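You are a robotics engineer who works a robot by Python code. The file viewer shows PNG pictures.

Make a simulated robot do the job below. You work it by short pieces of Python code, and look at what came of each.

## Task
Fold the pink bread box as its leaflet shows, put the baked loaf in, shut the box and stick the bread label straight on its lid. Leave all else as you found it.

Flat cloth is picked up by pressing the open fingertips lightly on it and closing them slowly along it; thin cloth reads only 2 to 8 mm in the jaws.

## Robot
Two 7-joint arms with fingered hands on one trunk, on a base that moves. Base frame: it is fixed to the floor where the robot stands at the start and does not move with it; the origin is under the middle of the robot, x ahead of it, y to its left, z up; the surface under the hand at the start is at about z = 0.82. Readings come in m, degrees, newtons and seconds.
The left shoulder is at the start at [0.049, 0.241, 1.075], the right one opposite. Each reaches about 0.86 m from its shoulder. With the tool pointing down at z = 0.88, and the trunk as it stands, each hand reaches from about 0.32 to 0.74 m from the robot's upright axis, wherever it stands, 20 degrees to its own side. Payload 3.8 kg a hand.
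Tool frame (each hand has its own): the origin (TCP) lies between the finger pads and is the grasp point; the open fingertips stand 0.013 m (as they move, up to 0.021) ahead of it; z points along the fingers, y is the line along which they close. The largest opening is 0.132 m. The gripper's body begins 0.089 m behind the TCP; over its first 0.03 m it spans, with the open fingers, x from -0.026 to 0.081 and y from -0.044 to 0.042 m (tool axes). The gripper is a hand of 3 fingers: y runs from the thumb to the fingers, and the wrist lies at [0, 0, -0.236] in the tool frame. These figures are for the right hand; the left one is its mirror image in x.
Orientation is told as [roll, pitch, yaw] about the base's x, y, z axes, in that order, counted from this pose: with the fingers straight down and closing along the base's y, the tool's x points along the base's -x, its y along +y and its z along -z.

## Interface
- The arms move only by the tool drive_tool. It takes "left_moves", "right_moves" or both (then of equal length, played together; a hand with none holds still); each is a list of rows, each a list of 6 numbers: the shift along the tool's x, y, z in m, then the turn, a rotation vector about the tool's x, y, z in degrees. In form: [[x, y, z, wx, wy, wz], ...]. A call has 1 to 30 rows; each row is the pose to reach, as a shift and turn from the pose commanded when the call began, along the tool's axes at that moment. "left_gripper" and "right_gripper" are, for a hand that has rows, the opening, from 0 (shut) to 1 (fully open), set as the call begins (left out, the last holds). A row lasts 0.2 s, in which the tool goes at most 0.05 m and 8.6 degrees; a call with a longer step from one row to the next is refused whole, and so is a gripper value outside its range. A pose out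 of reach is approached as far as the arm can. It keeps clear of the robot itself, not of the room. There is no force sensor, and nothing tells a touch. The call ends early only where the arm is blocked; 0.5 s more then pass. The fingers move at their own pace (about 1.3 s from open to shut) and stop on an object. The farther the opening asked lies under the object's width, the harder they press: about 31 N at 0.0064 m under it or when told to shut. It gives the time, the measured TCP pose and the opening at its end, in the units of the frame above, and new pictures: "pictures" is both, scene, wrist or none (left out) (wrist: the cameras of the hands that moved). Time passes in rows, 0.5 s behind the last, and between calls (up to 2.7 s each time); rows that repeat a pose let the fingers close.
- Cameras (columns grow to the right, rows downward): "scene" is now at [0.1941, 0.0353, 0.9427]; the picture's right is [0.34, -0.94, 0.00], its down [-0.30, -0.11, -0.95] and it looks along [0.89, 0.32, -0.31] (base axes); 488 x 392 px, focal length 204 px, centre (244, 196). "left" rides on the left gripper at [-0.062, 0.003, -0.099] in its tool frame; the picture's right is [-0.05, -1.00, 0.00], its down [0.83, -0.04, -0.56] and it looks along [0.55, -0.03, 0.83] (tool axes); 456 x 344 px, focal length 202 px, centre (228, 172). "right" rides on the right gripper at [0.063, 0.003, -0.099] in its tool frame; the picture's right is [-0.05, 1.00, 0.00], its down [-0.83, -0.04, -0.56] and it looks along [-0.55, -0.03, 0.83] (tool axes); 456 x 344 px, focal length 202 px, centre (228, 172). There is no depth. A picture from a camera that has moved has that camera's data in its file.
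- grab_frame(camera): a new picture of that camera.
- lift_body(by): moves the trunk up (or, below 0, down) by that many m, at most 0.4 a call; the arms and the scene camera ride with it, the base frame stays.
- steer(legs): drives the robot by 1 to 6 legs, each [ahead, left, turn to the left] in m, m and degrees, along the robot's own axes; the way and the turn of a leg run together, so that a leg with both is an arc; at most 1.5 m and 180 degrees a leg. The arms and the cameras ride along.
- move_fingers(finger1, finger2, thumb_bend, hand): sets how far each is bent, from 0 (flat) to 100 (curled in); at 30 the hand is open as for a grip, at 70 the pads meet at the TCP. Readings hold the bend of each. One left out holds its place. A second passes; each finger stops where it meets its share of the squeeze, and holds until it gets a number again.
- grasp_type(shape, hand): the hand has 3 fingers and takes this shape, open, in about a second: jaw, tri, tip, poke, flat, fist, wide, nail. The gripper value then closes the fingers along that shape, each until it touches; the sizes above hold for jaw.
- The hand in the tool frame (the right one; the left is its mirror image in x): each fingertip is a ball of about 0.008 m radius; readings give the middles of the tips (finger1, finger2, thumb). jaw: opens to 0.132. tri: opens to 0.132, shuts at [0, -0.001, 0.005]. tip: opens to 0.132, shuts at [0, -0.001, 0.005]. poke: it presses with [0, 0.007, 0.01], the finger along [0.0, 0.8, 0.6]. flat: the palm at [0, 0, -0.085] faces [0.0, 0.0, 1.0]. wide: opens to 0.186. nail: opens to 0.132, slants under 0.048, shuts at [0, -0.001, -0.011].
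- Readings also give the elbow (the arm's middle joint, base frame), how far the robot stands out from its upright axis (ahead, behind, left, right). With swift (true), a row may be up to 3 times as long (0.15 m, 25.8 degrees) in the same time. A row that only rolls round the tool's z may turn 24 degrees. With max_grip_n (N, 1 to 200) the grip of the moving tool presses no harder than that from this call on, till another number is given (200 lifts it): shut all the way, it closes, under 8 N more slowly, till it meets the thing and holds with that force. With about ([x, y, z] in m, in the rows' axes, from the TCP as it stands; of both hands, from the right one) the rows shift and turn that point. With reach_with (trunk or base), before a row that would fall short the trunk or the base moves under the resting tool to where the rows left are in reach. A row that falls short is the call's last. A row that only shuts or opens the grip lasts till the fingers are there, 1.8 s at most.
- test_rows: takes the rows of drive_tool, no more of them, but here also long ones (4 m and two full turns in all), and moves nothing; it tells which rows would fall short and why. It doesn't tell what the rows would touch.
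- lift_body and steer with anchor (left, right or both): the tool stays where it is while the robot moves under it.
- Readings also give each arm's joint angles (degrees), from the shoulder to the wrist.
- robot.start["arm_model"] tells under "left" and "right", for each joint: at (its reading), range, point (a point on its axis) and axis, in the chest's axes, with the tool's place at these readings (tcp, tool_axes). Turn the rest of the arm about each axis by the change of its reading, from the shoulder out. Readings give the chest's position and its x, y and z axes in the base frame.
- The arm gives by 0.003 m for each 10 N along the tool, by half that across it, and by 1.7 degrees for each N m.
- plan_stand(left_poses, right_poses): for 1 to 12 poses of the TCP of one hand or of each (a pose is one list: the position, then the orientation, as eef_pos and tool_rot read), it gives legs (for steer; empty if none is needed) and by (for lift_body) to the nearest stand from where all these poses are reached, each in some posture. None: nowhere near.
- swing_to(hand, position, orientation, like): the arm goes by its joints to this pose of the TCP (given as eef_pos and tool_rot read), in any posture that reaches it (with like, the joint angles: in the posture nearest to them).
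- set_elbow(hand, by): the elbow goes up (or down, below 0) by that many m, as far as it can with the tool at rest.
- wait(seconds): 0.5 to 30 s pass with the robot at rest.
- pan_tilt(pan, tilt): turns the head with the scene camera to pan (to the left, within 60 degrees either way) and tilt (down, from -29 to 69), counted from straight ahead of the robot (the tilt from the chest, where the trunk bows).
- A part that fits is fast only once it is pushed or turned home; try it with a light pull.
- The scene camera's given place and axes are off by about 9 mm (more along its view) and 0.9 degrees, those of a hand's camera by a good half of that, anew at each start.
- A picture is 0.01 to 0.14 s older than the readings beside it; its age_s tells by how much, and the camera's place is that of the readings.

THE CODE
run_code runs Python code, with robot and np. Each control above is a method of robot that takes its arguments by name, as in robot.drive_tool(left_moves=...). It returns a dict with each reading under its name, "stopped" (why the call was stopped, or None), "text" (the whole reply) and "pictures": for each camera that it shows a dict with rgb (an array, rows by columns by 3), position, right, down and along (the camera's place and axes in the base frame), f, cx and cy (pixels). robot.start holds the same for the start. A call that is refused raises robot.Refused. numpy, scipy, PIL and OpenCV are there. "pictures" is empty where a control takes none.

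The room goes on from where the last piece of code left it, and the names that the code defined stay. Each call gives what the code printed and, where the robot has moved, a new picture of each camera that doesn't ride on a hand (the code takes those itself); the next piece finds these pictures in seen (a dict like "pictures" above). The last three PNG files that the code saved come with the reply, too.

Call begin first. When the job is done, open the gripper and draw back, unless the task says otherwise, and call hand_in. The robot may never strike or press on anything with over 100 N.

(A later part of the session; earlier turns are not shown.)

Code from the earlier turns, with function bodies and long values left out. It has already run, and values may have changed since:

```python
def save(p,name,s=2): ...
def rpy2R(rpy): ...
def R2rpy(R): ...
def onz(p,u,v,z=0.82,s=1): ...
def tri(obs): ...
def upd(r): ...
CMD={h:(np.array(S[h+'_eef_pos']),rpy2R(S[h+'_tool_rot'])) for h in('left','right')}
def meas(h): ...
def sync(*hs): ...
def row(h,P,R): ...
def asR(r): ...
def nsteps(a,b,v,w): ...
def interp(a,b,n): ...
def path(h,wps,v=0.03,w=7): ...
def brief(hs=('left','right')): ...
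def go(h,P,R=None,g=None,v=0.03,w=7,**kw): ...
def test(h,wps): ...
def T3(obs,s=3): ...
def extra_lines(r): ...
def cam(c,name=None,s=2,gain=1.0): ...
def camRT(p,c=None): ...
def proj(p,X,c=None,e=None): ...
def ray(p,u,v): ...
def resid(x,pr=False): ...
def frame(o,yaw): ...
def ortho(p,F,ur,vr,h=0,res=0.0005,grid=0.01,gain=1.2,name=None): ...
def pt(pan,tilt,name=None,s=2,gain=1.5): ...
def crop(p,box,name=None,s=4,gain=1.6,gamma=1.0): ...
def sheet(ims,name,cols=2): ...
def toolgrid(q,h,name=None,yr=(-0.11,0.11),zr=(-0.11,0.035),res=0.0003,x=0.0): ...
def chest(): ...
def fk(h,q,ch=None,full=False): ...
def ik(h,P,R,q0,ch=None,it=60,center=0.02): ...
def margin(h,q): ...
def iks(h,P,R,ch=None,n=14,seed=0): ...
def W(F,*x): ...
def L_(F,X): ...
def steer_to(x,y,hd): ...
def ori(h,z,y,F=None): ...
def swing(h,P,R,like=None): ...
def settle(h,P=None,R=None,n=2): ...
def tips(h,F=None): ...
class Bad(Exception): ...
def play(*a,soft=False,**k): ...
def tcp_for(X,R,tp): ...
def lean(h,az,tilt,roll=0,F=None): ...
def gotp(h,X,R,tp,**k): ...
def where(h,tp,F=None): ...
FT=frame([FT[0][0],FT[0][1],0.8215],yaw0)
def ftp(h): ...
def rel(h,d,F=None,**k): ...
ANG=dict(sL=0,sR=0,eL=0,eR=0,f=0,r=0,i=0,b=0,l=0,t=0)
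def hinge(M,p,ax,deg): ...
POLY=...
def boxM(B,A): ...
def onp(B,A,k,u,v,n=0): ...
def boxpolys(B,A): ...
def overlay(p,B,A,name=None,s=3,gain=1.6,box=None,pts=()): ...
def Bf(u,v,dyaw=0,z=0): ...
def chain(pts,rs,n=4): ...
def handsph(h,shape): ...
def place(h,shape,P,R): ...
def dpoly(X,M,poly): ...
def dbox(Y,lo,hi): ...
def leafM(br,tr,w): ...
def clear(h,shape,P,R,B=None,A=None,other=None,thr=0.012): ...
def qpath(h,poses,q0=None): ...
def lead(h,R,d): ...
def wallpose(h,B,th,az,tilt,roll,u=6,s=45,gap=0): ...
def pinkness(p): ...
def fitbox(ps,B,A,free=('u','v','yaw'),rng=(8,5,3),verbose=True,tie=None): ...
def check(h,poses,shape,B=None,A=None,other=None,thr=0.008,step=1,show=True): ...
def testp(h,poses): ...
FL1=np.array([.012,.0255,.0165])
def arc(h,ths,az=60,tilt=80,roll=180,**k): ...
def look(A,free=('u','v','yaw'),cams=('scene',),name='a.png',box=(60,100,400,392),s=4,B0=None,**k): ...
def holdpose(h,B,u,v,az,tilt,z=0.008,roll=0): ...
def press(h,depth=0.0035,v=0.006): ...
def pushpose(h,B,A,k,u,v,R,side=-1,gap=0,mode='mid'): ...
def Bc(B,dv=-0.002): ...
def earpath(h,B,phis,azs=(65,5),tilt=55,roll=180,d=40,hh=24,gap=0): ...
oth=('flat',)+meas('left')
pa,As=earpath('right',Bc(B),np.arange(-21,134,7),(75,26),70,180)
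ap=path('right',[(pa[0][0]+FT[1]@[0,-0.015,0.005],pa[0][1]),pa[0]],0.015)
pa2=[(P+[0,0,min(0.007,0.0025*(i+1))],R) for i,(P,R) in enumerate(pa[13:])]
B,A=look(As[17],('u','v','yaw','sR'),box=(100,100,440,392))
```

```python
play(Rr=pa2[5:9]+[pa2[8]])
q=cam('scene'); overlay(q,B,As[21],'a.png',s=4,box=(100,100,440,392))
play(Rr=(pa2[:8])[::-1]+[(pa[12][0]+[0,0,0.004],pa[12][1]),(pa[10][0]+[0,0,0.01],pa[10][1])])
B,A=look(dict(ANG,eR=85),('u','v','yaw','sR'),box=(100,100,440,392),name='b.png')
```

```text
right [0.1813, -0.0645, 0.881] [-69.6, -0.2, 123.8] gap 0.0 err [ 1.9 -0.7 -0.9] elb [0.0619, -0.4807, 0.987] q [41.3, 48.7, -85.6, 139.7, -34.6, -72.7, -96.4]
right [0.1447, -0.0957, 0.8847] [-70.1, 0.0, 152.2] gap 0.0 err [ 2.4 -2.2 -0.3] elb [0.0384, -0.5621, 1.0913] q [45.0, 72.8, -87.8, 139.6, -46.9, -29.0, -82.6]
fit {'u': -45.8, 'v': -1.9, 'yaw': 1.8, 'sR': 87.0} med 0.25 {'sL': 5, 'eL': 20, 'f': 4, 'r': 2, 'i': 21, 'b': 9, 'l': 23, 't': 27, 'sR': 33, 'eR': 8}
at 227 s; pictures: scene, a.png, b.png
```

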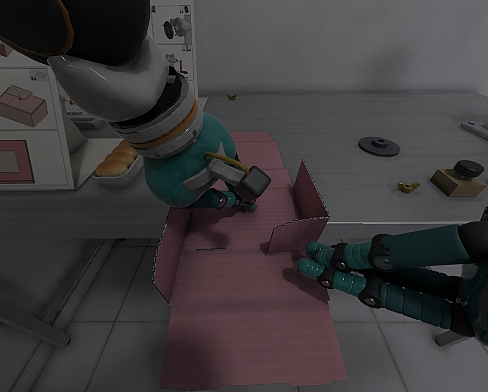

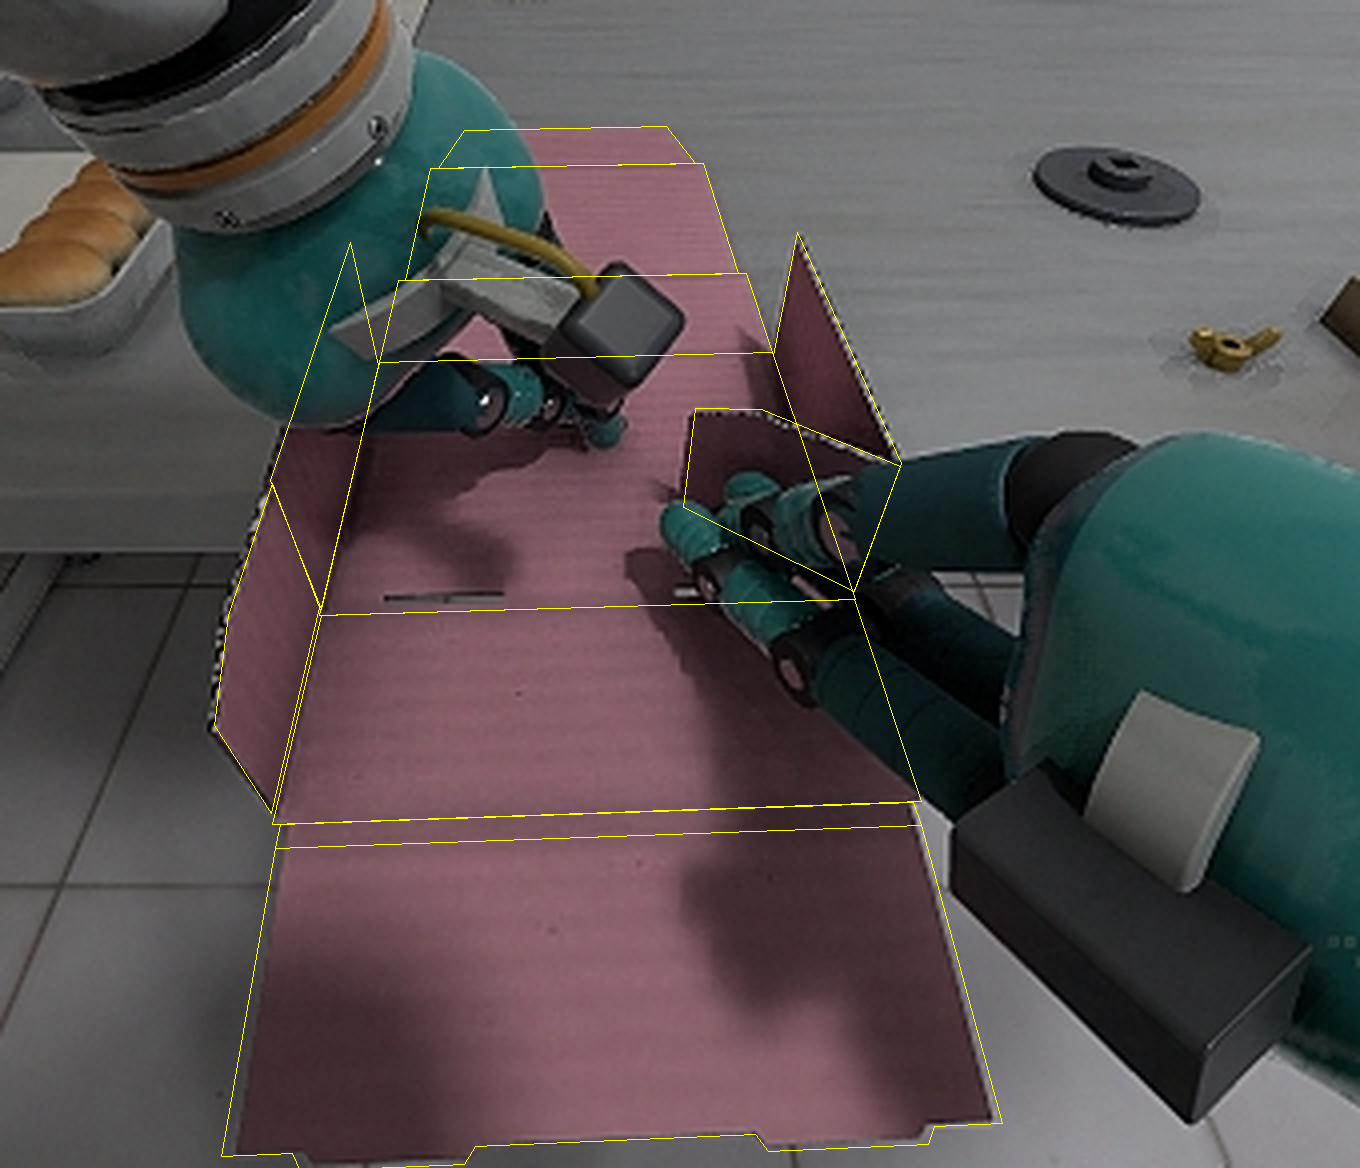

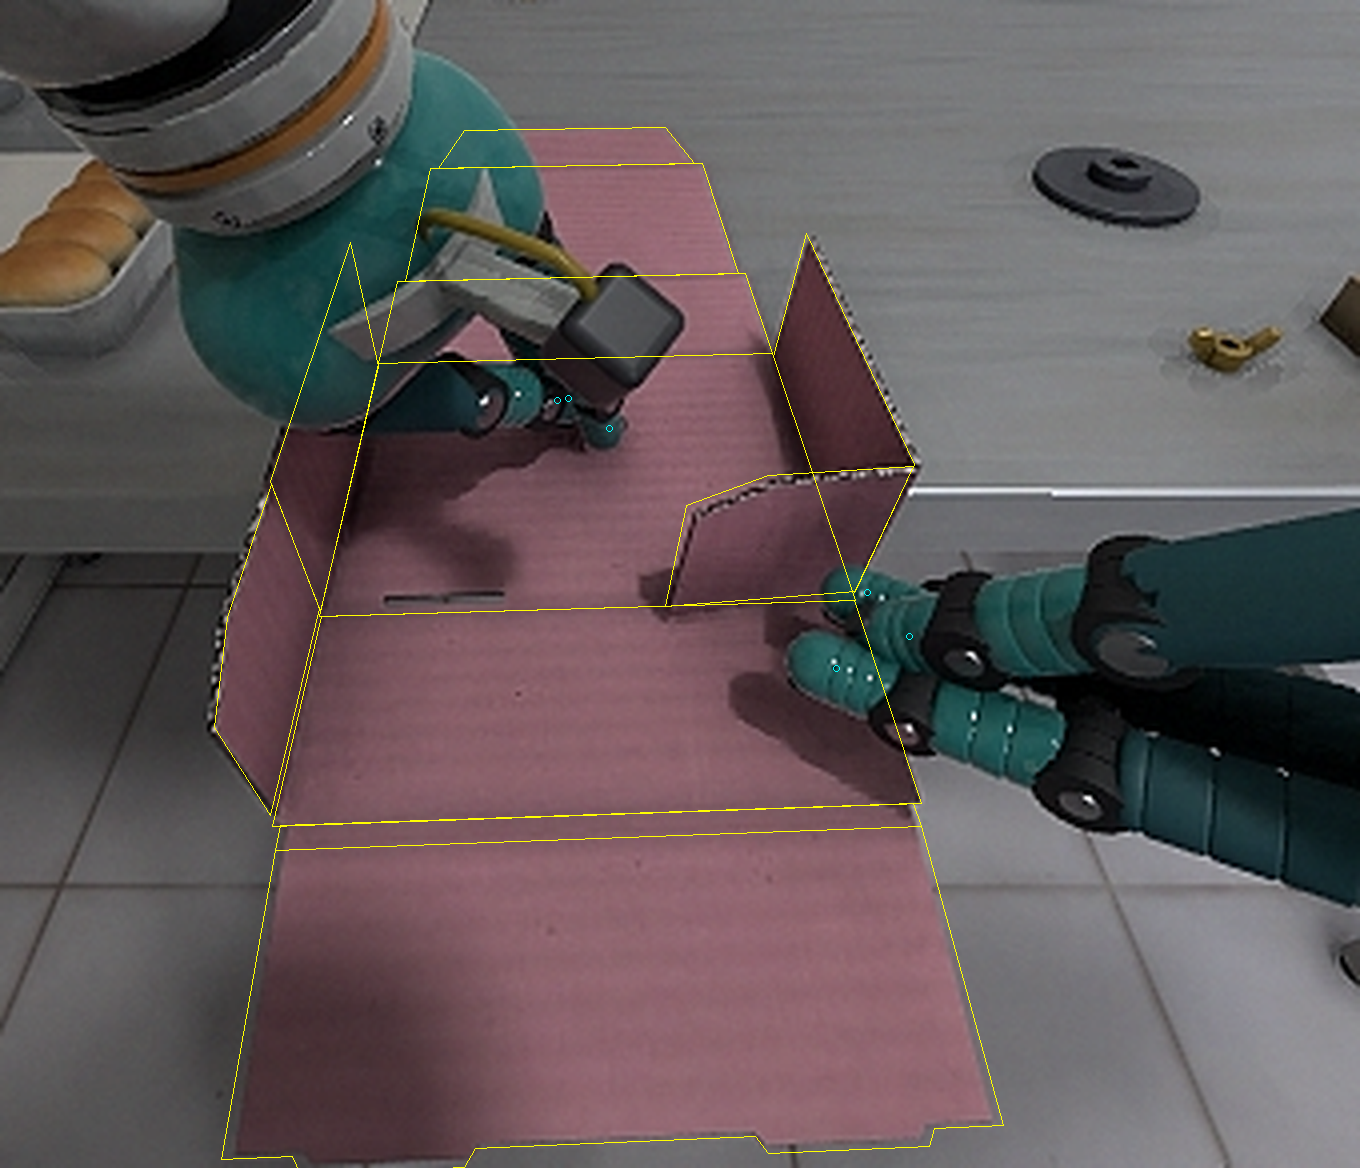

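```python
ANG.update(sR=87,eR=82,f=-2)
Ph,Rh=holdpose('right',B,78,0,42,21); print(clear('right','flat',Ph,Rh,B,ANG,None,0.025))
Rr0=CMD['right'][1]
midR=[(W(FT,-0.08,-0.16,0.07),Rr0),(W(FT,-0.05,-0.18,0.07),lean('right',60,70,-90)),(W(FT,-0.04,-0.17,0.09),lean('right',70,45,0)),(W(FT,0.0,-0.14,0.12),Rh)]
pr=path('right',midR); check('right',pr,'flat',B,ANG,('flat',)+meas('left')); t=testp('right',pr); print(t)
assert 'every' in t
play(Rr=pr)
play(L=path('left',[(CMD['left'][0]+[0,0,0.02],None)],0.007),quiet=True)
play(L=path('left',[(CMD['left'][0]+[0,0,0.07],None),(W(FT,-0.03,0.17,0.11),lean('left',-90,0,0))]))
B,A=look(ANG,('u','v','yaw','sL','sR'),name='a.png',box=(100,100,440,392))
Ph,Rh=holdpose('right',B,78,0,42,21,z=0.025)
play(Rr=path('right',[(Ph+[0,0,0.07],Rh),(Ph,Rh)])); settle('right')
pa,As=earpath('left',Bc(B),np.arange(-21,134,7),(75,26),70,180)
mid=[(W(FT,-0.04,0.17,0.07),lean('left',-70,45,0)),(W(FT,-0.05,0.18,0.06),lean('left',-60,70,90)),(W(FT,-0.07,0.16,0.06),pa[0][1]),pa[0]]
pl_=path('left',mid); check('left',pl_,'flat',B,ANG,('flat',)+meas('right')); print(testp('left',pl_))
```

```text
['table/f1tip 1', 'floor/f1tip -0', 'eR/thp 22', 'b/f2tip 22']
right n 36 ik err 0.0000 ang 0.0 margin 5 end q [ 76.  70. -67. 132.  73. -69.  40.]
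every row is in reach
right [0.2369, -0.1561, 0.9406] [21.0, 0.0, -42.9] gap 0.0 err [ 2.4 -1.1 -0.9] elb [0.1149, -0.3684, 1.4104] q [140.6, 52.2, -147.2, 131.3, 67.6, -16.5, 67.6]
left [0.1745, 0.1533, 0.9327] [0.1, -0.1, -174.7] gap 0.0 err [-0.   2.7  1.2] elb [0.0492, 0.4257, 1.1781] q [77.7, 64.7, -65.7, 125.0, 87.4, -88.3, -13.5]
fit {'u': -46.0, 'v': -2.3, 'yaw': 1.9, 'sL': 88.8, 'sR': 87.4} med 0.17 {'floor': 1, 'sL': 25, 'eL': 21, 'f': 12, 'r': 2, 'i': 19, 'b': 16, 'l': 47, 't': 46, 'sR': 36, 'eR': 11}
right [0.2329, -0.031, 0.8531] [21.0, 0.1, -42.8] gap 0.0 err [-0.5  2.5  0.4] elb [0.1928, -0.2915, 1.2969] q [116.1, 34.9, -122.8, 117.3, 58.7, -33.8, 82.2]
left n 37 ik err 0.0548 ang 19.4 margin 2 end q [  6.  66. -31. 126. -64.  28. -74.]
every row is in reach
at 243 s; pictures: scene, a.png
```

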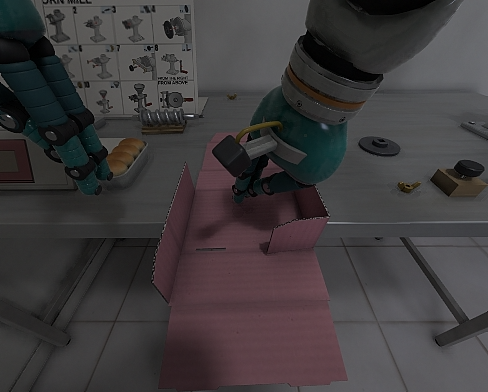

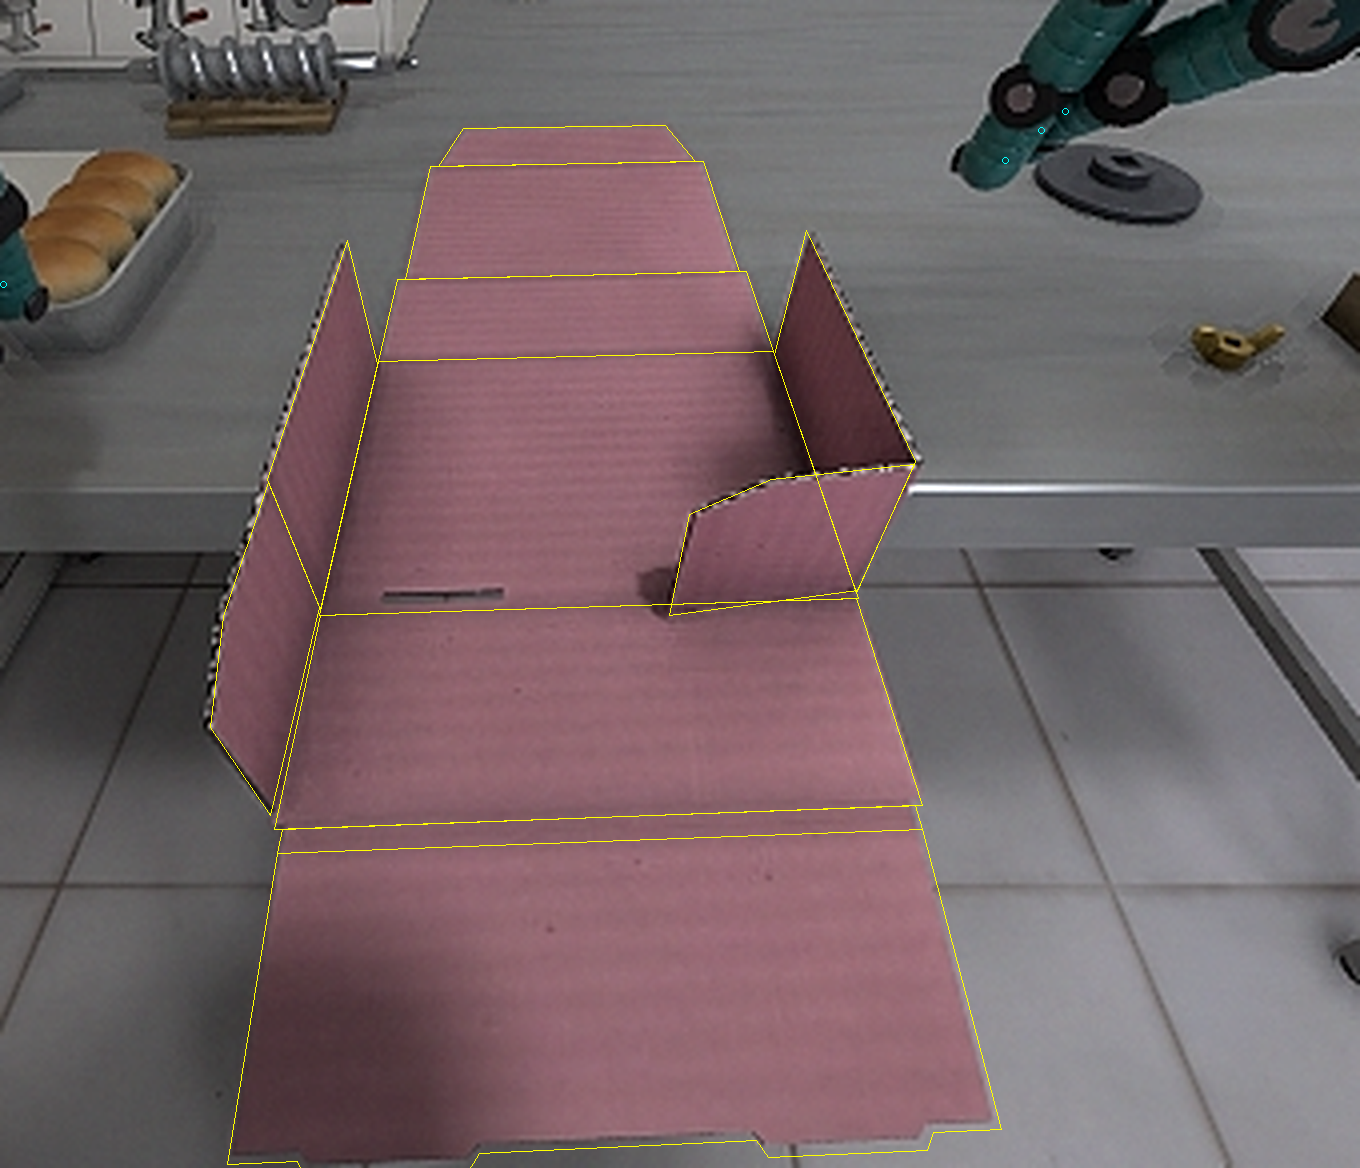

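```python
play(L=pl_); settle('left'); settle('right'); press('right',0.003)
t=testp('left',pa); print(t); assert 'every' in t
play(L=pa[1:13])
B,A=look(As[12],('u','v','yaw','sL'),box=(60,100,400,392))
pa2=[(P+[0,0,min(0.005,0.002*(i+1))],R) for i,(P,R) in enumerate(pa[13:])]
play(L=pa2[:5])
B,A=look(As[17],('u','v','yaw','sL'),box=(60,100,400,392),name='b.png')
```

```text
left [0.1237, 0.0877, 0.8736] [-70.2, 0.3, 20.5] gap 0.0 err [-0.9  0.5 -1.2] elb [-0.1246, 0.496, 1.0972] q [26.6, 78.4, -59.9, 126.2, -17.9, 15.0, -114.5]
press [[71.3123  7.0775  6.0318]
 [87.8601 -9.9589  7.1594]
 [73.6523 -5.5509 18.4872]] [55.0, 56.0, 16.0] [ 1.7 -1.1  2.3]
every row is in reach
left [0.1289, 0.0295, 0.8769] [-69.6, -0.2, 43.8] gap 0.0 err [-1.1  1.6  1.5] elb [-0.1331, 0.4592, 1.0127] q [19.6, 63.2, -62.0, 140.1, -21.9, -28.1, -117.5]
fit {'u': -45.6, 'v': -2.2, 'yaw': 1.9, 'sL': 95.5} med 0.29 {'floor': 1, 'sL': 30, 'eL': 10, 'f': 11, 'r': 2, 'i': 21, 'b': 5, 'l': 24, 't': 27, 'sR': 19, 'eR': 11}
left [0.1475, 0.017, 0.8829] [-69.8, 0.3, 56.7] gap 0.0 err [-1.7  1.1  2.4] elb [-0.139, 0.4218, 0.9577] q [17.1, 51.3, -61.9, 141.7, -25.8, -46.9, -119.5]
fit {'u': -46.2, 'v': -2.0, 'yaw': 1.8, 'sL': 92.5} med 0.32 {'floor': 1, 'sL': 29, 'eL': 6, 'f': 11, 'r': 2, 'i': 20, 'b': 6, 'l': 24, 't': 27, 'sR': 18, 'eR': 11}
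at 262 s; pictures: scene, a.png, b.png
```

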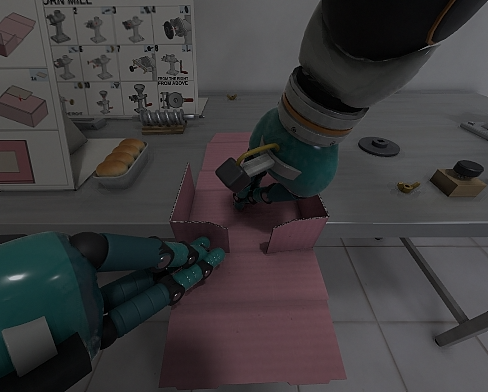

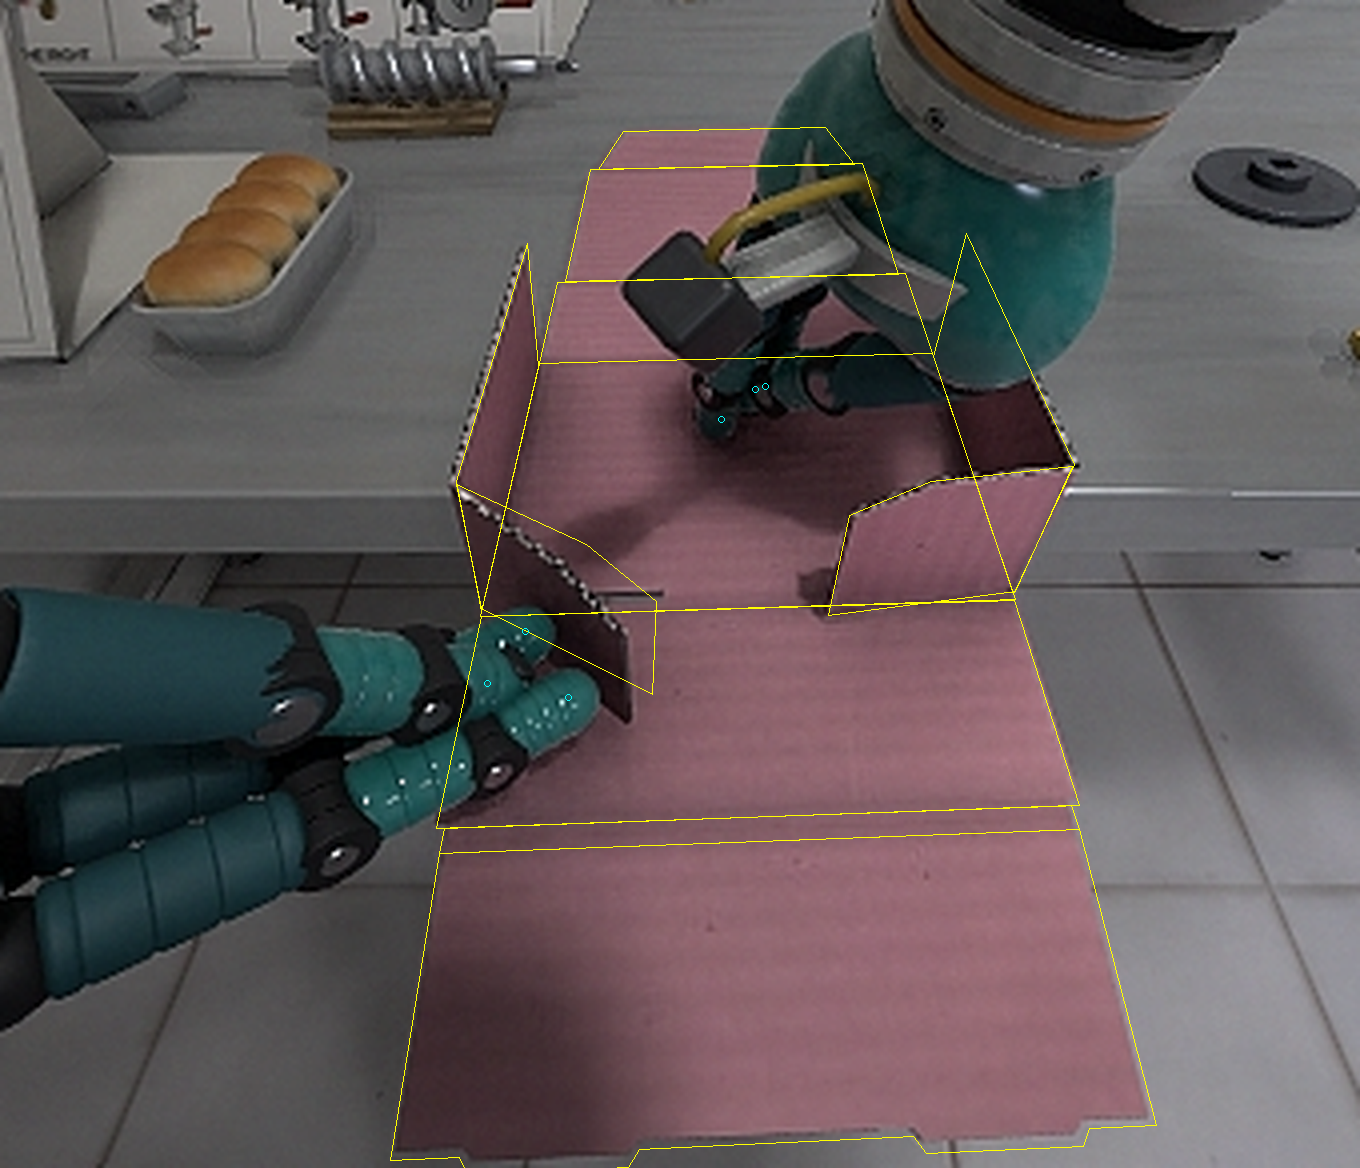

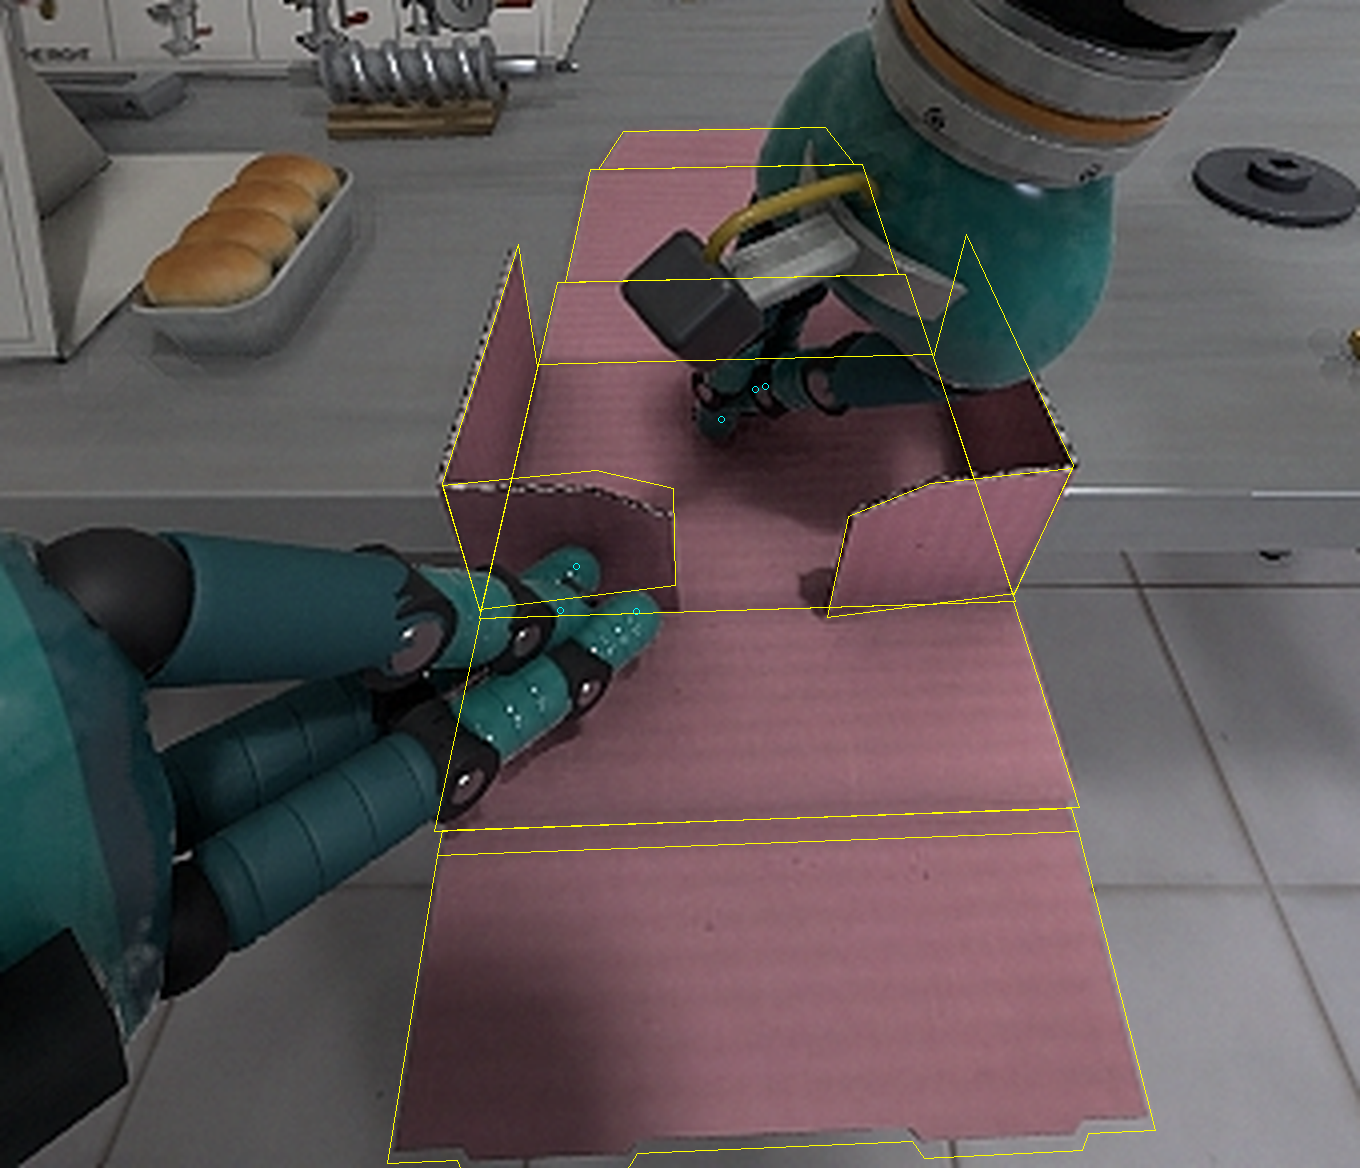

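```python
pb2,As2=earpath('left',Bc(B),[105,112,119,126,132,136,136],(75,26),70,180)
pb2=[(P+[0,0,0.003],R) for P,R in pb2]
t=testp('left',pb2); print(t); assert 'every' in t
check('left',pb2,'flat',B,As2,('flat',)+meas('right'),thr=0.01,step=3)
play(L=pb2)
q=cam('scene'); overlay(q,B,dict(ANG,eL=126),'a.png',s=4,box=(60,100,400,392))
play(L=pb2[:5][::-1]+pa2[:5][::-1]+[(pa[12][0]+[0,0,0.003],pa[12][1]),(pa[10][0]+[0,0,0.008],pa[10][1])])
B,A=look(dict(ANG,eL=83),('u','v','yaw','sL','f'),box=(60,100,400,392),name='b.png')
```

```text
every row is in reach
   0 ['eL/f1tip 1']
   3 ['eL/f1tip 1']
   6 ['eL/f1tip 1']
left n 7 ik err 0.0001 ang 0.0 margin 3 end q [  29.   45.  -74.  139.  -35.  -68. -107.]
left [0.1733, 0.016, 0.878] [-69.8, 0.2, 69.4] gap 0.0 err [-1.8 -1.6 -0.5] elb [-0.1425, 0.3733, 0.9152] q [15.1, 39.7, -60.9, 138.4, -32.1, -59.8, -120.3]
left [0.1241, 0.0358, 0.8836] [-69.9, -0.1, 38.8] gap 0.0 err [-0.7  0.9  0.3] elb [-0.1282, 0.4778, 1.0433] q [21.9, 68.3, -62.0, 140.1, -20.4, -20.7, -115.9]
fit {'u': -46.4, 'v': -2.0, 'yaw': 1.8, 'sL': 87.1, 'f': -3.4} med 0.19 {'floor': 1, 'sL': 34, 'eL': 9, 'f': 13, 'r': 2, 'i': 18, 'b': 8, 'l': 24, 't': 27, 'sR': 18, 'eR': 11}
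at 266 s; pictures: scene, a.png, b.png
```

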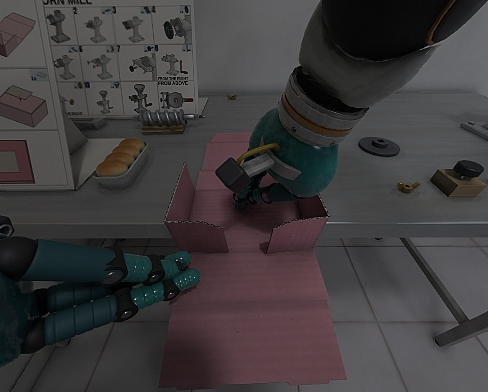

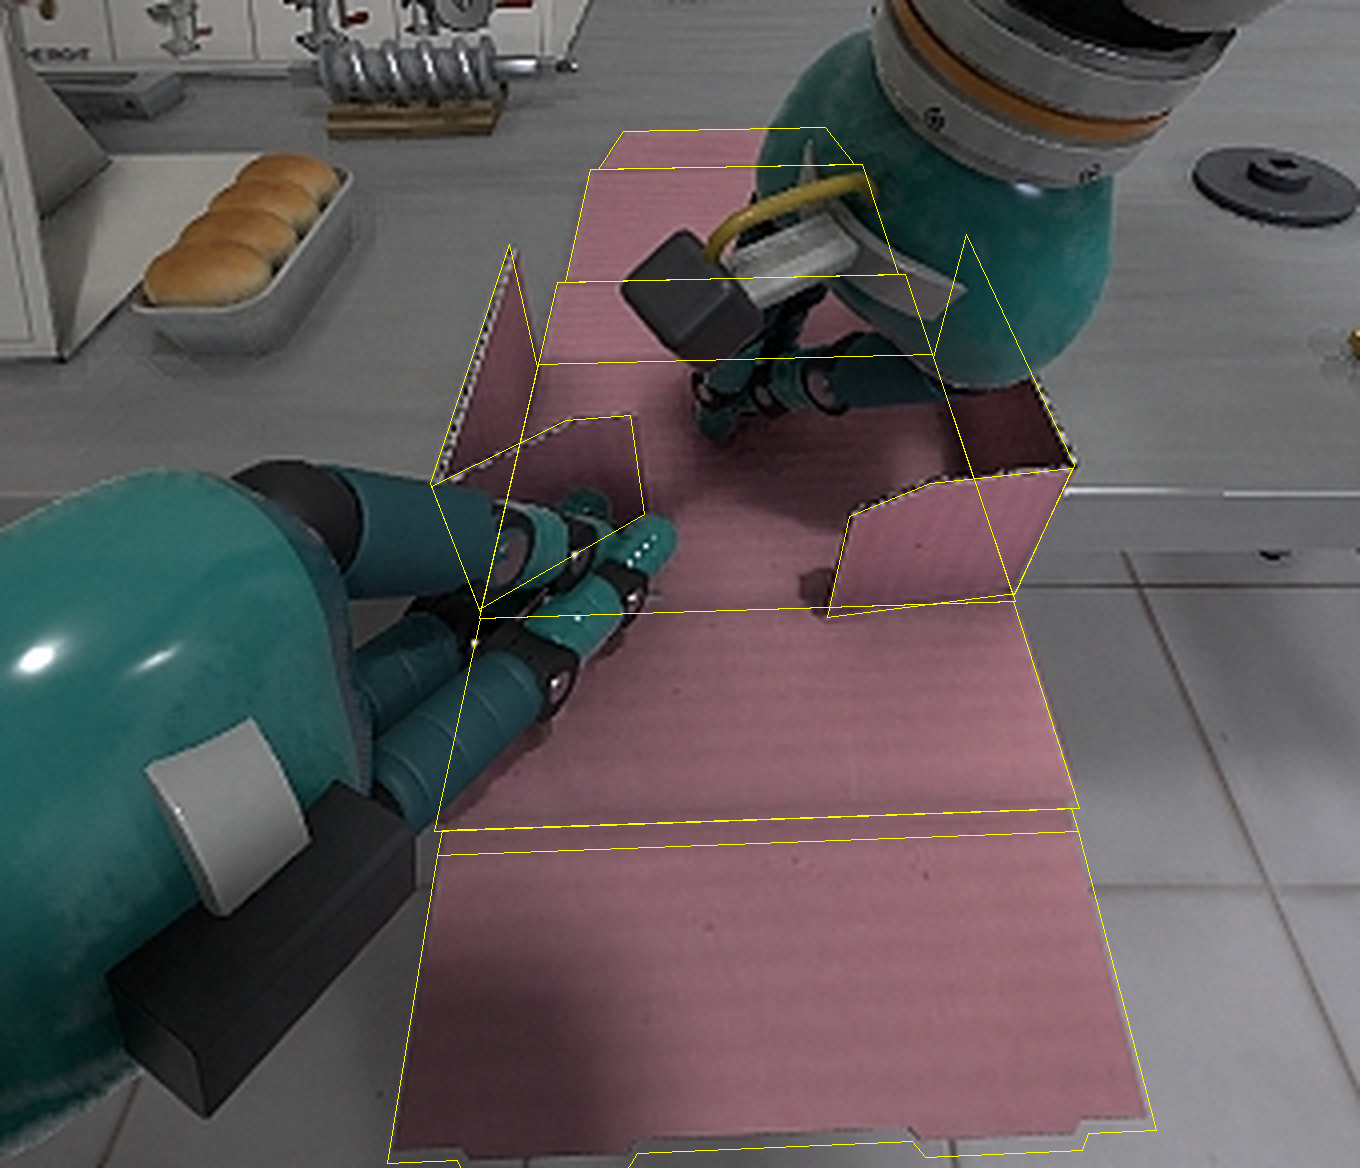

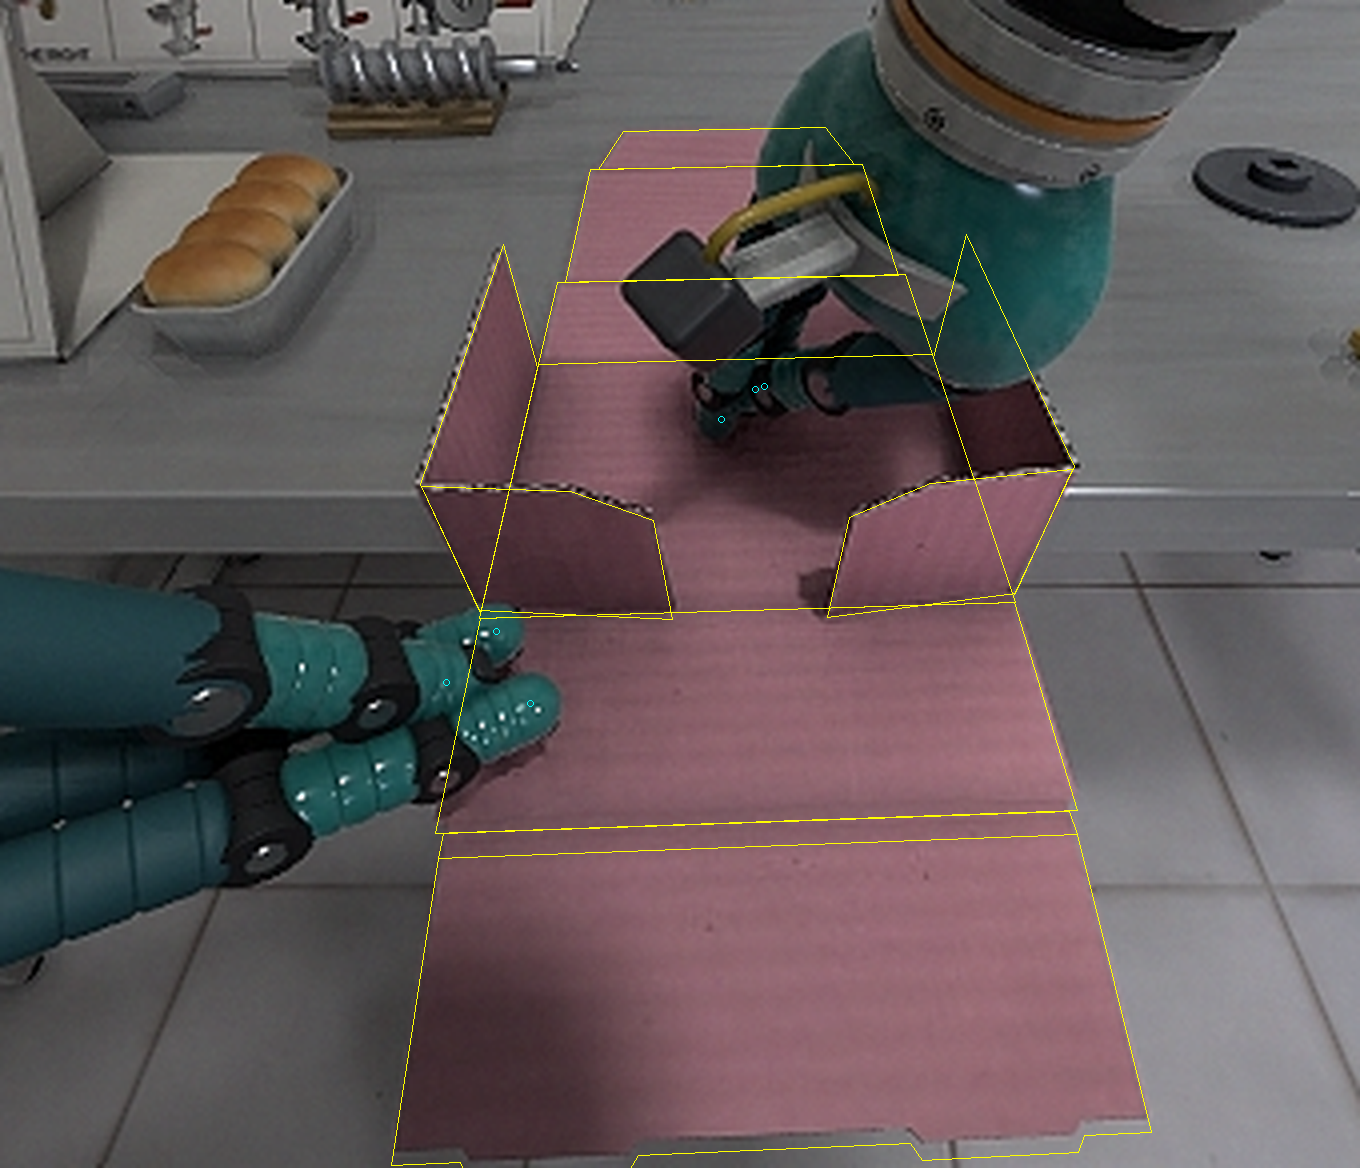

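```python
ANG.update(sL=87,sR=87,eL=83,eR=82,f=-5)
for az,tilt in((180,15),(160,18),(140,20)):
    Ph,Rh=holdpose('right',B,98,-5,az,tilt)
    print(az,tilt,[(np.round(o[0]).tolist(),round(o[1])) for o in iks('right',Ph,Rh)][:2])
    for ii in(0,45,90,135): print('   ',ii,clear('right','flat',Ph,Rh,B,dict(ANG,f=90,r=ii/2,i=ii/2),None,0.03))
def touchpose(h,shape,B,A,k,u,v,R,tp,side=-1,gap=0):
    M=boxM(B,A)[k]; n=M[:3,2]*side; P=tcp_for(onp(B,A,k,u,v,side*40),R,tp)
    for it in range(40):
        X,r,lab=place(h,shape,P,R); d=(dpoly(X,M,POLY[k])-r).min()-gap/1000
        if d<0.0002: break
        P=P-n*d
    return P,R
def frontpath(ths,az=-70,tilt=90):
    o=[];As=[]
    for th in ths:
        A=dict(ANG,f=th); R=lean('left',az,tilt,180); tp=lead('left',R,(1,0,0))
        o.append(touchpose('left','flat',Bc(B),A,'f',-5-np.interp(th,[0,50],[28,42]),np.interp(th,[0,60],[58,50]),R,tp)); As.append(A)
    return o,As
pa,As=frontpath(np.arange(-5,92,8)); check('left',pa,'flat',B,As,None,thr=0.01,step=2)
```

```text
180 15 [([96.0, 20.0, -97.0, 58.0, -66.0, 77.0, 52.0], 38), ([88.0, 20.0, -81.0, 58.0, 99.0, -86.0, -125.0], 29)]
    0 ['table/f1tip 1', 'floor/f1tip -0', 'b/f2tip 9']
    45 ['table/f1tip 1', 'floor/f1tip -0', 'b/f2tip 9']
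    90 ['table/f1tip 1', 'floor/f1tip -0', 'b/f2tip 9']
    135 ['table/f1tip 1', 'floor/f1tip -0', 'b/f2tip 9']
160 18 [([94.0, 25.0, -96.0, 61.0, -62.0, 74.0, 68.0], 41), ([85.0, 24.0, -78.0, 61.0, 101.0, -84.0, -108.0], 31)]
    0 ['table/f1tip 1', 'floor/f1tip -0', 'b/f2tip 5']
    45 ['table/f1tip 1', 'floor/f1tip -0', 'b/f2tip 5']
    90 ['table/f1tip 1', 'floor/f1tip -0', 'b/f2tip 5']
    135 ['table/f1tip 1', 'floor/f1tip -0', 'b/f2tip 5']
140 20 [([93.0, 32.0, -97.0, 70.0, -60.0, 66.0, 87.0], 49), ([79.0, 30.0, -71.0, 70.0, 97.0, -81.0, -88.0], 34)]
    0 ['table/f1tip 1', 'floor/f1tip -0', 'b/f2tip 3']
    45 ['table/f1tip 1', 'floor/f1tip -0', 'b/f2tip 3']
    90 ['table/f1tip 1', 'floor/f1tip -0', 'b/f2tip 3']
    135 ['table/f1tip 1', 'floor/f1tip -0', 'b/f2tip 3']
   0 ['f/thm -0', 'r/thm 5', 'i/thm 10']
   2 ['f/thm -0', 'r/thm 1', 'i/thm 3']
   4 ['f/thm 0', 'r/thm -0', 'i/thm -0']
   6 ['f/f1tip 0', 'r/thm 3', 'i/thm 3']
   8 ['f/f1tip 0', 'r/f1tip 9', 'i/thm 10']
   10 ['eL/f1tip 9', 'f/f1tip 0', 'r/f1tip 9']
   12 ['eL/f1tip -3', 'f/f1tip 0', 'r/f1tip 9']
left n 13 ik err 0.0000 ang 0.0 margin 25 end q [ -5.  34. -20. 118. -66.  41. -87.]
at 266 s; pictures: none, as the robot has not moved
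```

```python
def frontpath(ths,az=-70,tilt=90,roll=90,vv=(55,45),rr=(40,46)):
    o=[];As=[]
    for th in ths:
        A=dict(ANG,f=th); R=lean('left',az,tilt,roll); tp=lead('left',R,(0.5,0,1))
        o.append(touchpose('left','flat',Bc(B),A,'f',-5-np.interp(th,[0,50],rr),np.interp(th,[0,60],vv),R,tp)); As.append(A)
    return o,As
for az,tilt,roll in((-70,95,90),(-70,92,110),(-65,92,75)):
    print(az,tilt,roll,FT[1].T@lean('left',az,tilt,roll)[:,1])
    pa,As=frontpath(np.arange(-5,92,8),az,tilt,roll); check('left',pa,'flat',B,As,None,thr=0.01,step=2)
```

```text
-70 95 90 [-0.9397 -0.342   0.    ]
   0 ['f/f2m -0', 'r/f2m 0', 'i/f2m 3']
   2 ['f/f2tip 0', 'r/f2m 5', 'i/f2m 6']
   4 ['f/f2tip 0', 'r/f2d 8']
   6 ['f/f2tip 0', 'r/f2d 8']
   8 ['f/f2tip 0', 'r/f2tip 8']
   10 ['sL/thm 9', 'eL/thm 8', 'f/thm 0', 'r/f2tip 9']
   12 ['sL/thm 1', 'eL/thm 0', 'f/thm -0']
left n 13 ik err 0.0000 ang 0.0 margin 39 end q [ 15.  52. -49. 105.  -3.  33. -52.]
-70 92 110 [-0.8789 -0.3326 -0.3418]
   0 ['f/f2tip -0', 'r/f2m 2', 'i/f2m 4']
   2 ['f/f2tip 0', 'r/f2m 6', 'i/f2m 8']
   4 ['f/f2tip 0', 'r/f2d 9']
   6 ['f/thm -0', 'r/f2d 9']
   8 ['f/thm 0', 'r/f2tip 10']
   10 ['eL/f1tip 7', 'f/thm 0']
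   12 ['sL/thm 2', 'eL/f1tip -3', 'f/thm 0']
left n 13 ik err 0.0000 ang 0.0 margin 35 end q [ 11.  52. -43. 109. -17.  29. -58.]
-65 92 75 [-0.8792 -0.4     0.2587]
   0 ['f/f2m -0', 'r/f2m 0', 'i/f2m 2']
   2 ['f/f2tip 0', 'r/f2m 1', 'i/f2m 2']
   4 ['f/f2tip 0', 'r/f2m 5', 'i/f2m 7']
   6 ['f/f2tip 0', 'r/f2d 7']
   8 ['f/f2tip 0', 'r/f2d 8']
   10 ['eL/f2tip 9', 'f/f2tip 0', 'r/f2tip 8']
   12 ['sL/thm 3', 'eL/f2tip -4', 'f/f2tip 0', 'r/f2tip 8']
left n 13 ik err 0.0000 ang 0.0 margin 34 end q [ 14.  54. -52. 109.   8.  26. -48.]
at 266 s; pictures: none, as the robot has not moved
```

```python
for az,tilt,roll in((-52,100,90),(-58,100,80)):
    print(az,tilt,roll)
    pa,As=frontpath(np.arange(-5,92,8),az,tilt,roll,vv=(50,35)); check('left',pa,'flat',B,As,None,thr=0.008,step=2)
# left out of the way first
go('left',W(FT,-0.09,0.17,0.06),None)
Ph,Rh=holdpose('right',B,96,-5,155,18,z=0.025)
pr=path('right',[(CMD['right'][0]+[0,0,0.02],None)],0.007)+[]
play(Rr=pr,quiet=True)
pr=path('right',[(W(B,0.09,-0.01,0.09),lean('right',60,15)),(Ph+[0,0,0.05],Rh),(Ph,Rh)]); check('right',pr,'flat',B,ANG,('flat',)+meas('left'),step=3); t=testp('right',pr); print(t); assert 'every' in t
play(Rr=pr); settle('right')
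B,A=look(ANG,('u','v','yaw','sL','sR','f'),box=(60,100,400,392))
```

```text
-52 100 90
   0 ['f/f2tip -0', 'r/f2m 1', 'i/f2m 2']
   2 ['f/f2tip 0', 'r/f2d 6', 'i/f2m 7']
   4 ['f/f2tip 0']
   6 ['f/f2tip 0']
   8 ['f/f2tip 0', 'r/f2tip 8']
   10 ['eL/f1tip 5', 'f/f2tip 0', 'r/f2tip 8']
   12 ['eL/f1tip -5', 'f/f1tip 0']
left n 13 ik err 0.0000 ang 0.0 margin 35 end q [ -2.  37. -38. 109.  -2.  26. -67.]
-58 100 80
   0 ['f/f2m -0', 'r/f2m 0', 'i/f2m 1']
   2 ['f/f2tip 0', 'r/f2m 5', 'i/f2m 7']
   4 ['f/f2tip 0', 'r/f2d 8']
   6 ['f/f2tip 0']
   8 ['f/f2tip 0']
   10 ['eL/f2tip 7', 'f/f2tip 0', 'r/f2tip 8']
   12 ['sL/thm 5', 'eL/f2tip -5', 'f/f2tip 0', 'r/f2tip 8']
left n 13 ik err 0.0000 ang 0.0 margin 38 end q [  6.  44. -46. 105.   8.  30. -60.]
left [0.1098, 0.1451, 0.8809] [-69.9, -0.1, 38.8] gap 0.0 err [-5.   0.3 -0.6] elb [-0.2366, 0.4929, 1.0909] q [-9.3, 77.1, -28.0, 133.3, -28.2, 6.4, -106.9]
right n 19 ik err 0.0000 ang 0.0 margin 29 end q [  85.   27.  -77.   66.  101.  -83. -101.]
every row is in reach
right [0.2993, -0.0236, 0.8566] [17.7, 0.2, 70.7] gap 0.0 err [1.9 0.6 2.5] elb [0.2084, -0.2774, 1.1808] q [95.7, 27.9, -95.4, 66.1, 117.7, -73.2, -105.1]
fit {'u': -47.1, 'v': -2.2, 'yaw': 1.9, 'sL': 87.2, 'sR': 87.4, 'f': -3.3} med 0.19 {'floor': 2, 'sL': 36, 'eL': 10, 'f': 22, 'r': 2, 'i': 18, 'b': 16, 'l': 46, 't': 24, 'sR': 36, 'eR': 11}
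at 274 s; pictures: scene, a.png
```

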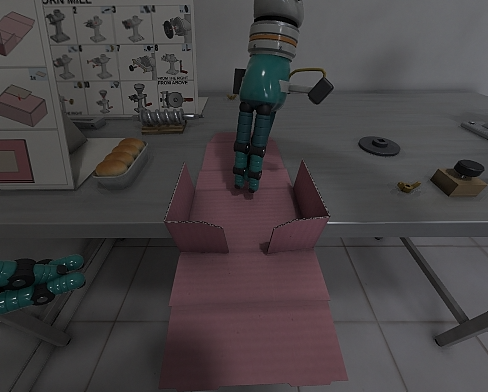

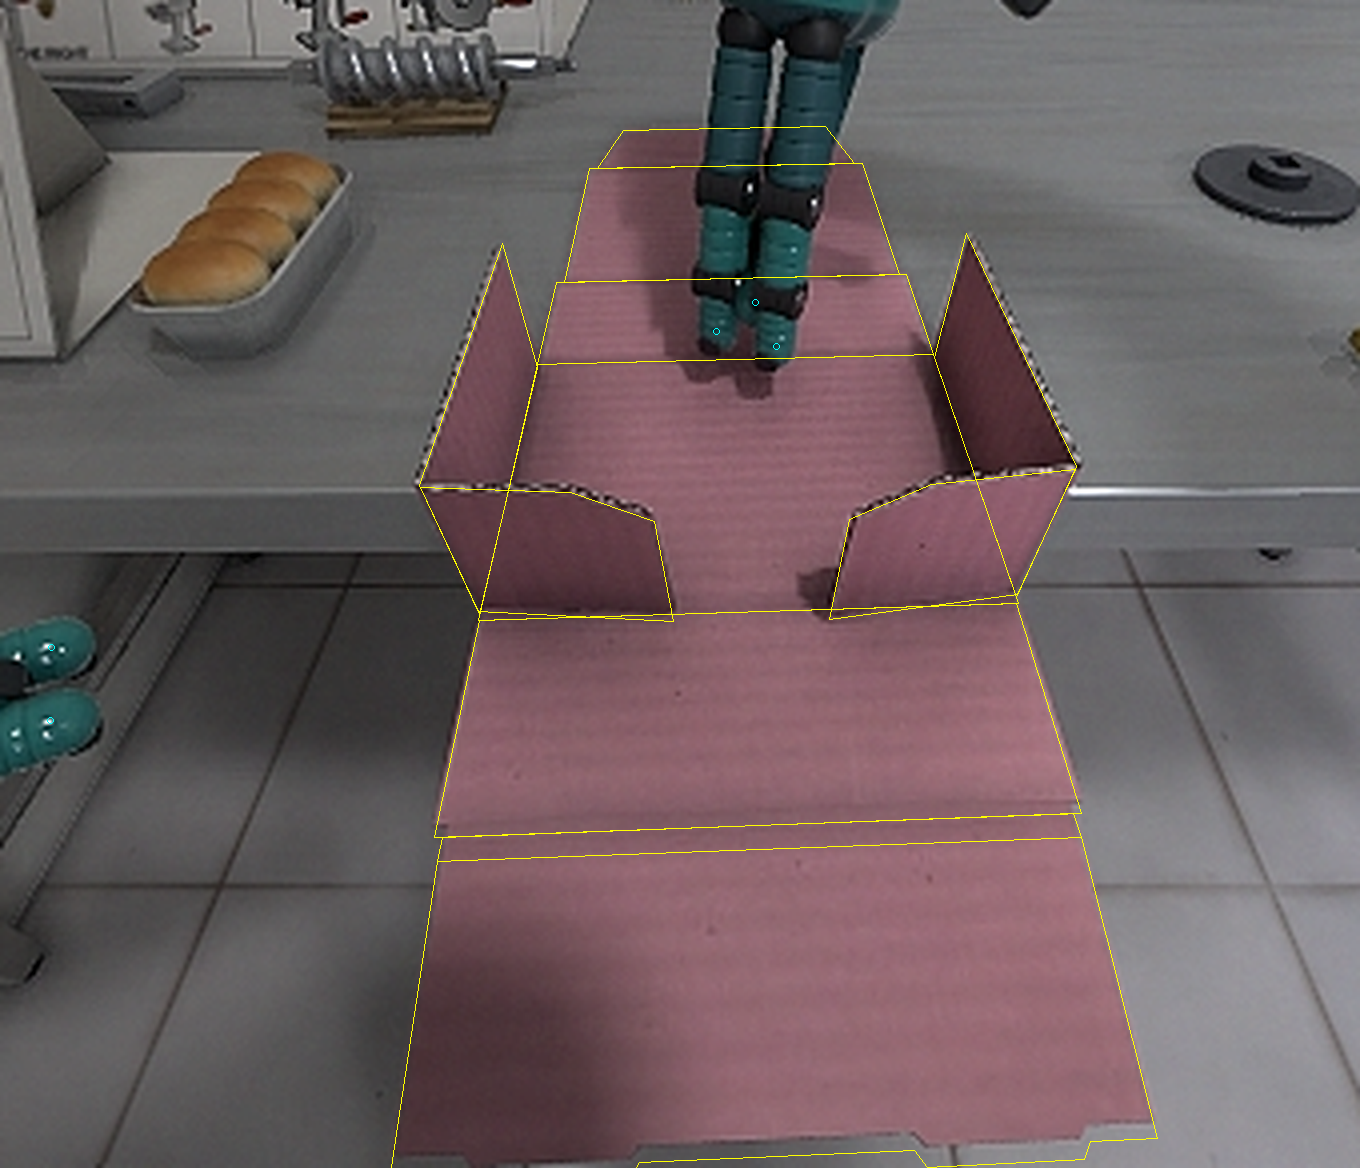

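```python
press('right',0.0035)
ps=[cam(c) for c in('scene','left','right')]
Bn,An=fitbox(ps,Bf(-0.044,-0.002,1.9),dict(ANG,f=-2),('u','v','yaw','sL','sR','f','eL','eR'))
Bl,Al=fitbox(ps[1:],Bf(-0.044,-0.002,1.9),dict(ANG,f=-2),('u','v','yaw','sL','f'))
overlay(ps[0],Bn,An,'a.png',s=4,box=(60,100,400,392)); overlay(ps[1],Bn,An,'b.png',s=3); overlay(ps[2],Bn,An,'c.png',s=3)
```

```text
press [[ 90.8097 -15.1058   5.6286]
 [ 99.9667   6.827    6.291 ]
 [100.9967  -7.5245  18.2318]] [55.0, 55.0, 16.0] [-1.5  0.7  1.6]
fit {'u': -47.1, 'v': -2.7, 'yaw': 1.6, 'sL': 86.4, 'sR': 88.1, 'f': -3.3, 'eL': 83.0, 'eR': 84.8} med 0.64 {'floor': 15, 'sL': 69, 'eL': 10, 'f': 29, 'r': 2, 'i': 18, 'b': 35, 'l': 52, 't': 22, 'sR': 63, 'eR': 30}
fit {'u': -44.4, 'v': 0.3, 'yaw': 0.4, 'sL': 93.7, 'f': 1.2} med 0.84 {'floor': 13, 'sL': 33, 'f': 2, 'sR': 28, 'eR': 24, 'b': 19, 'l': 5}
at 276 s; pictures: scene, a.png, b.png, c.png
```

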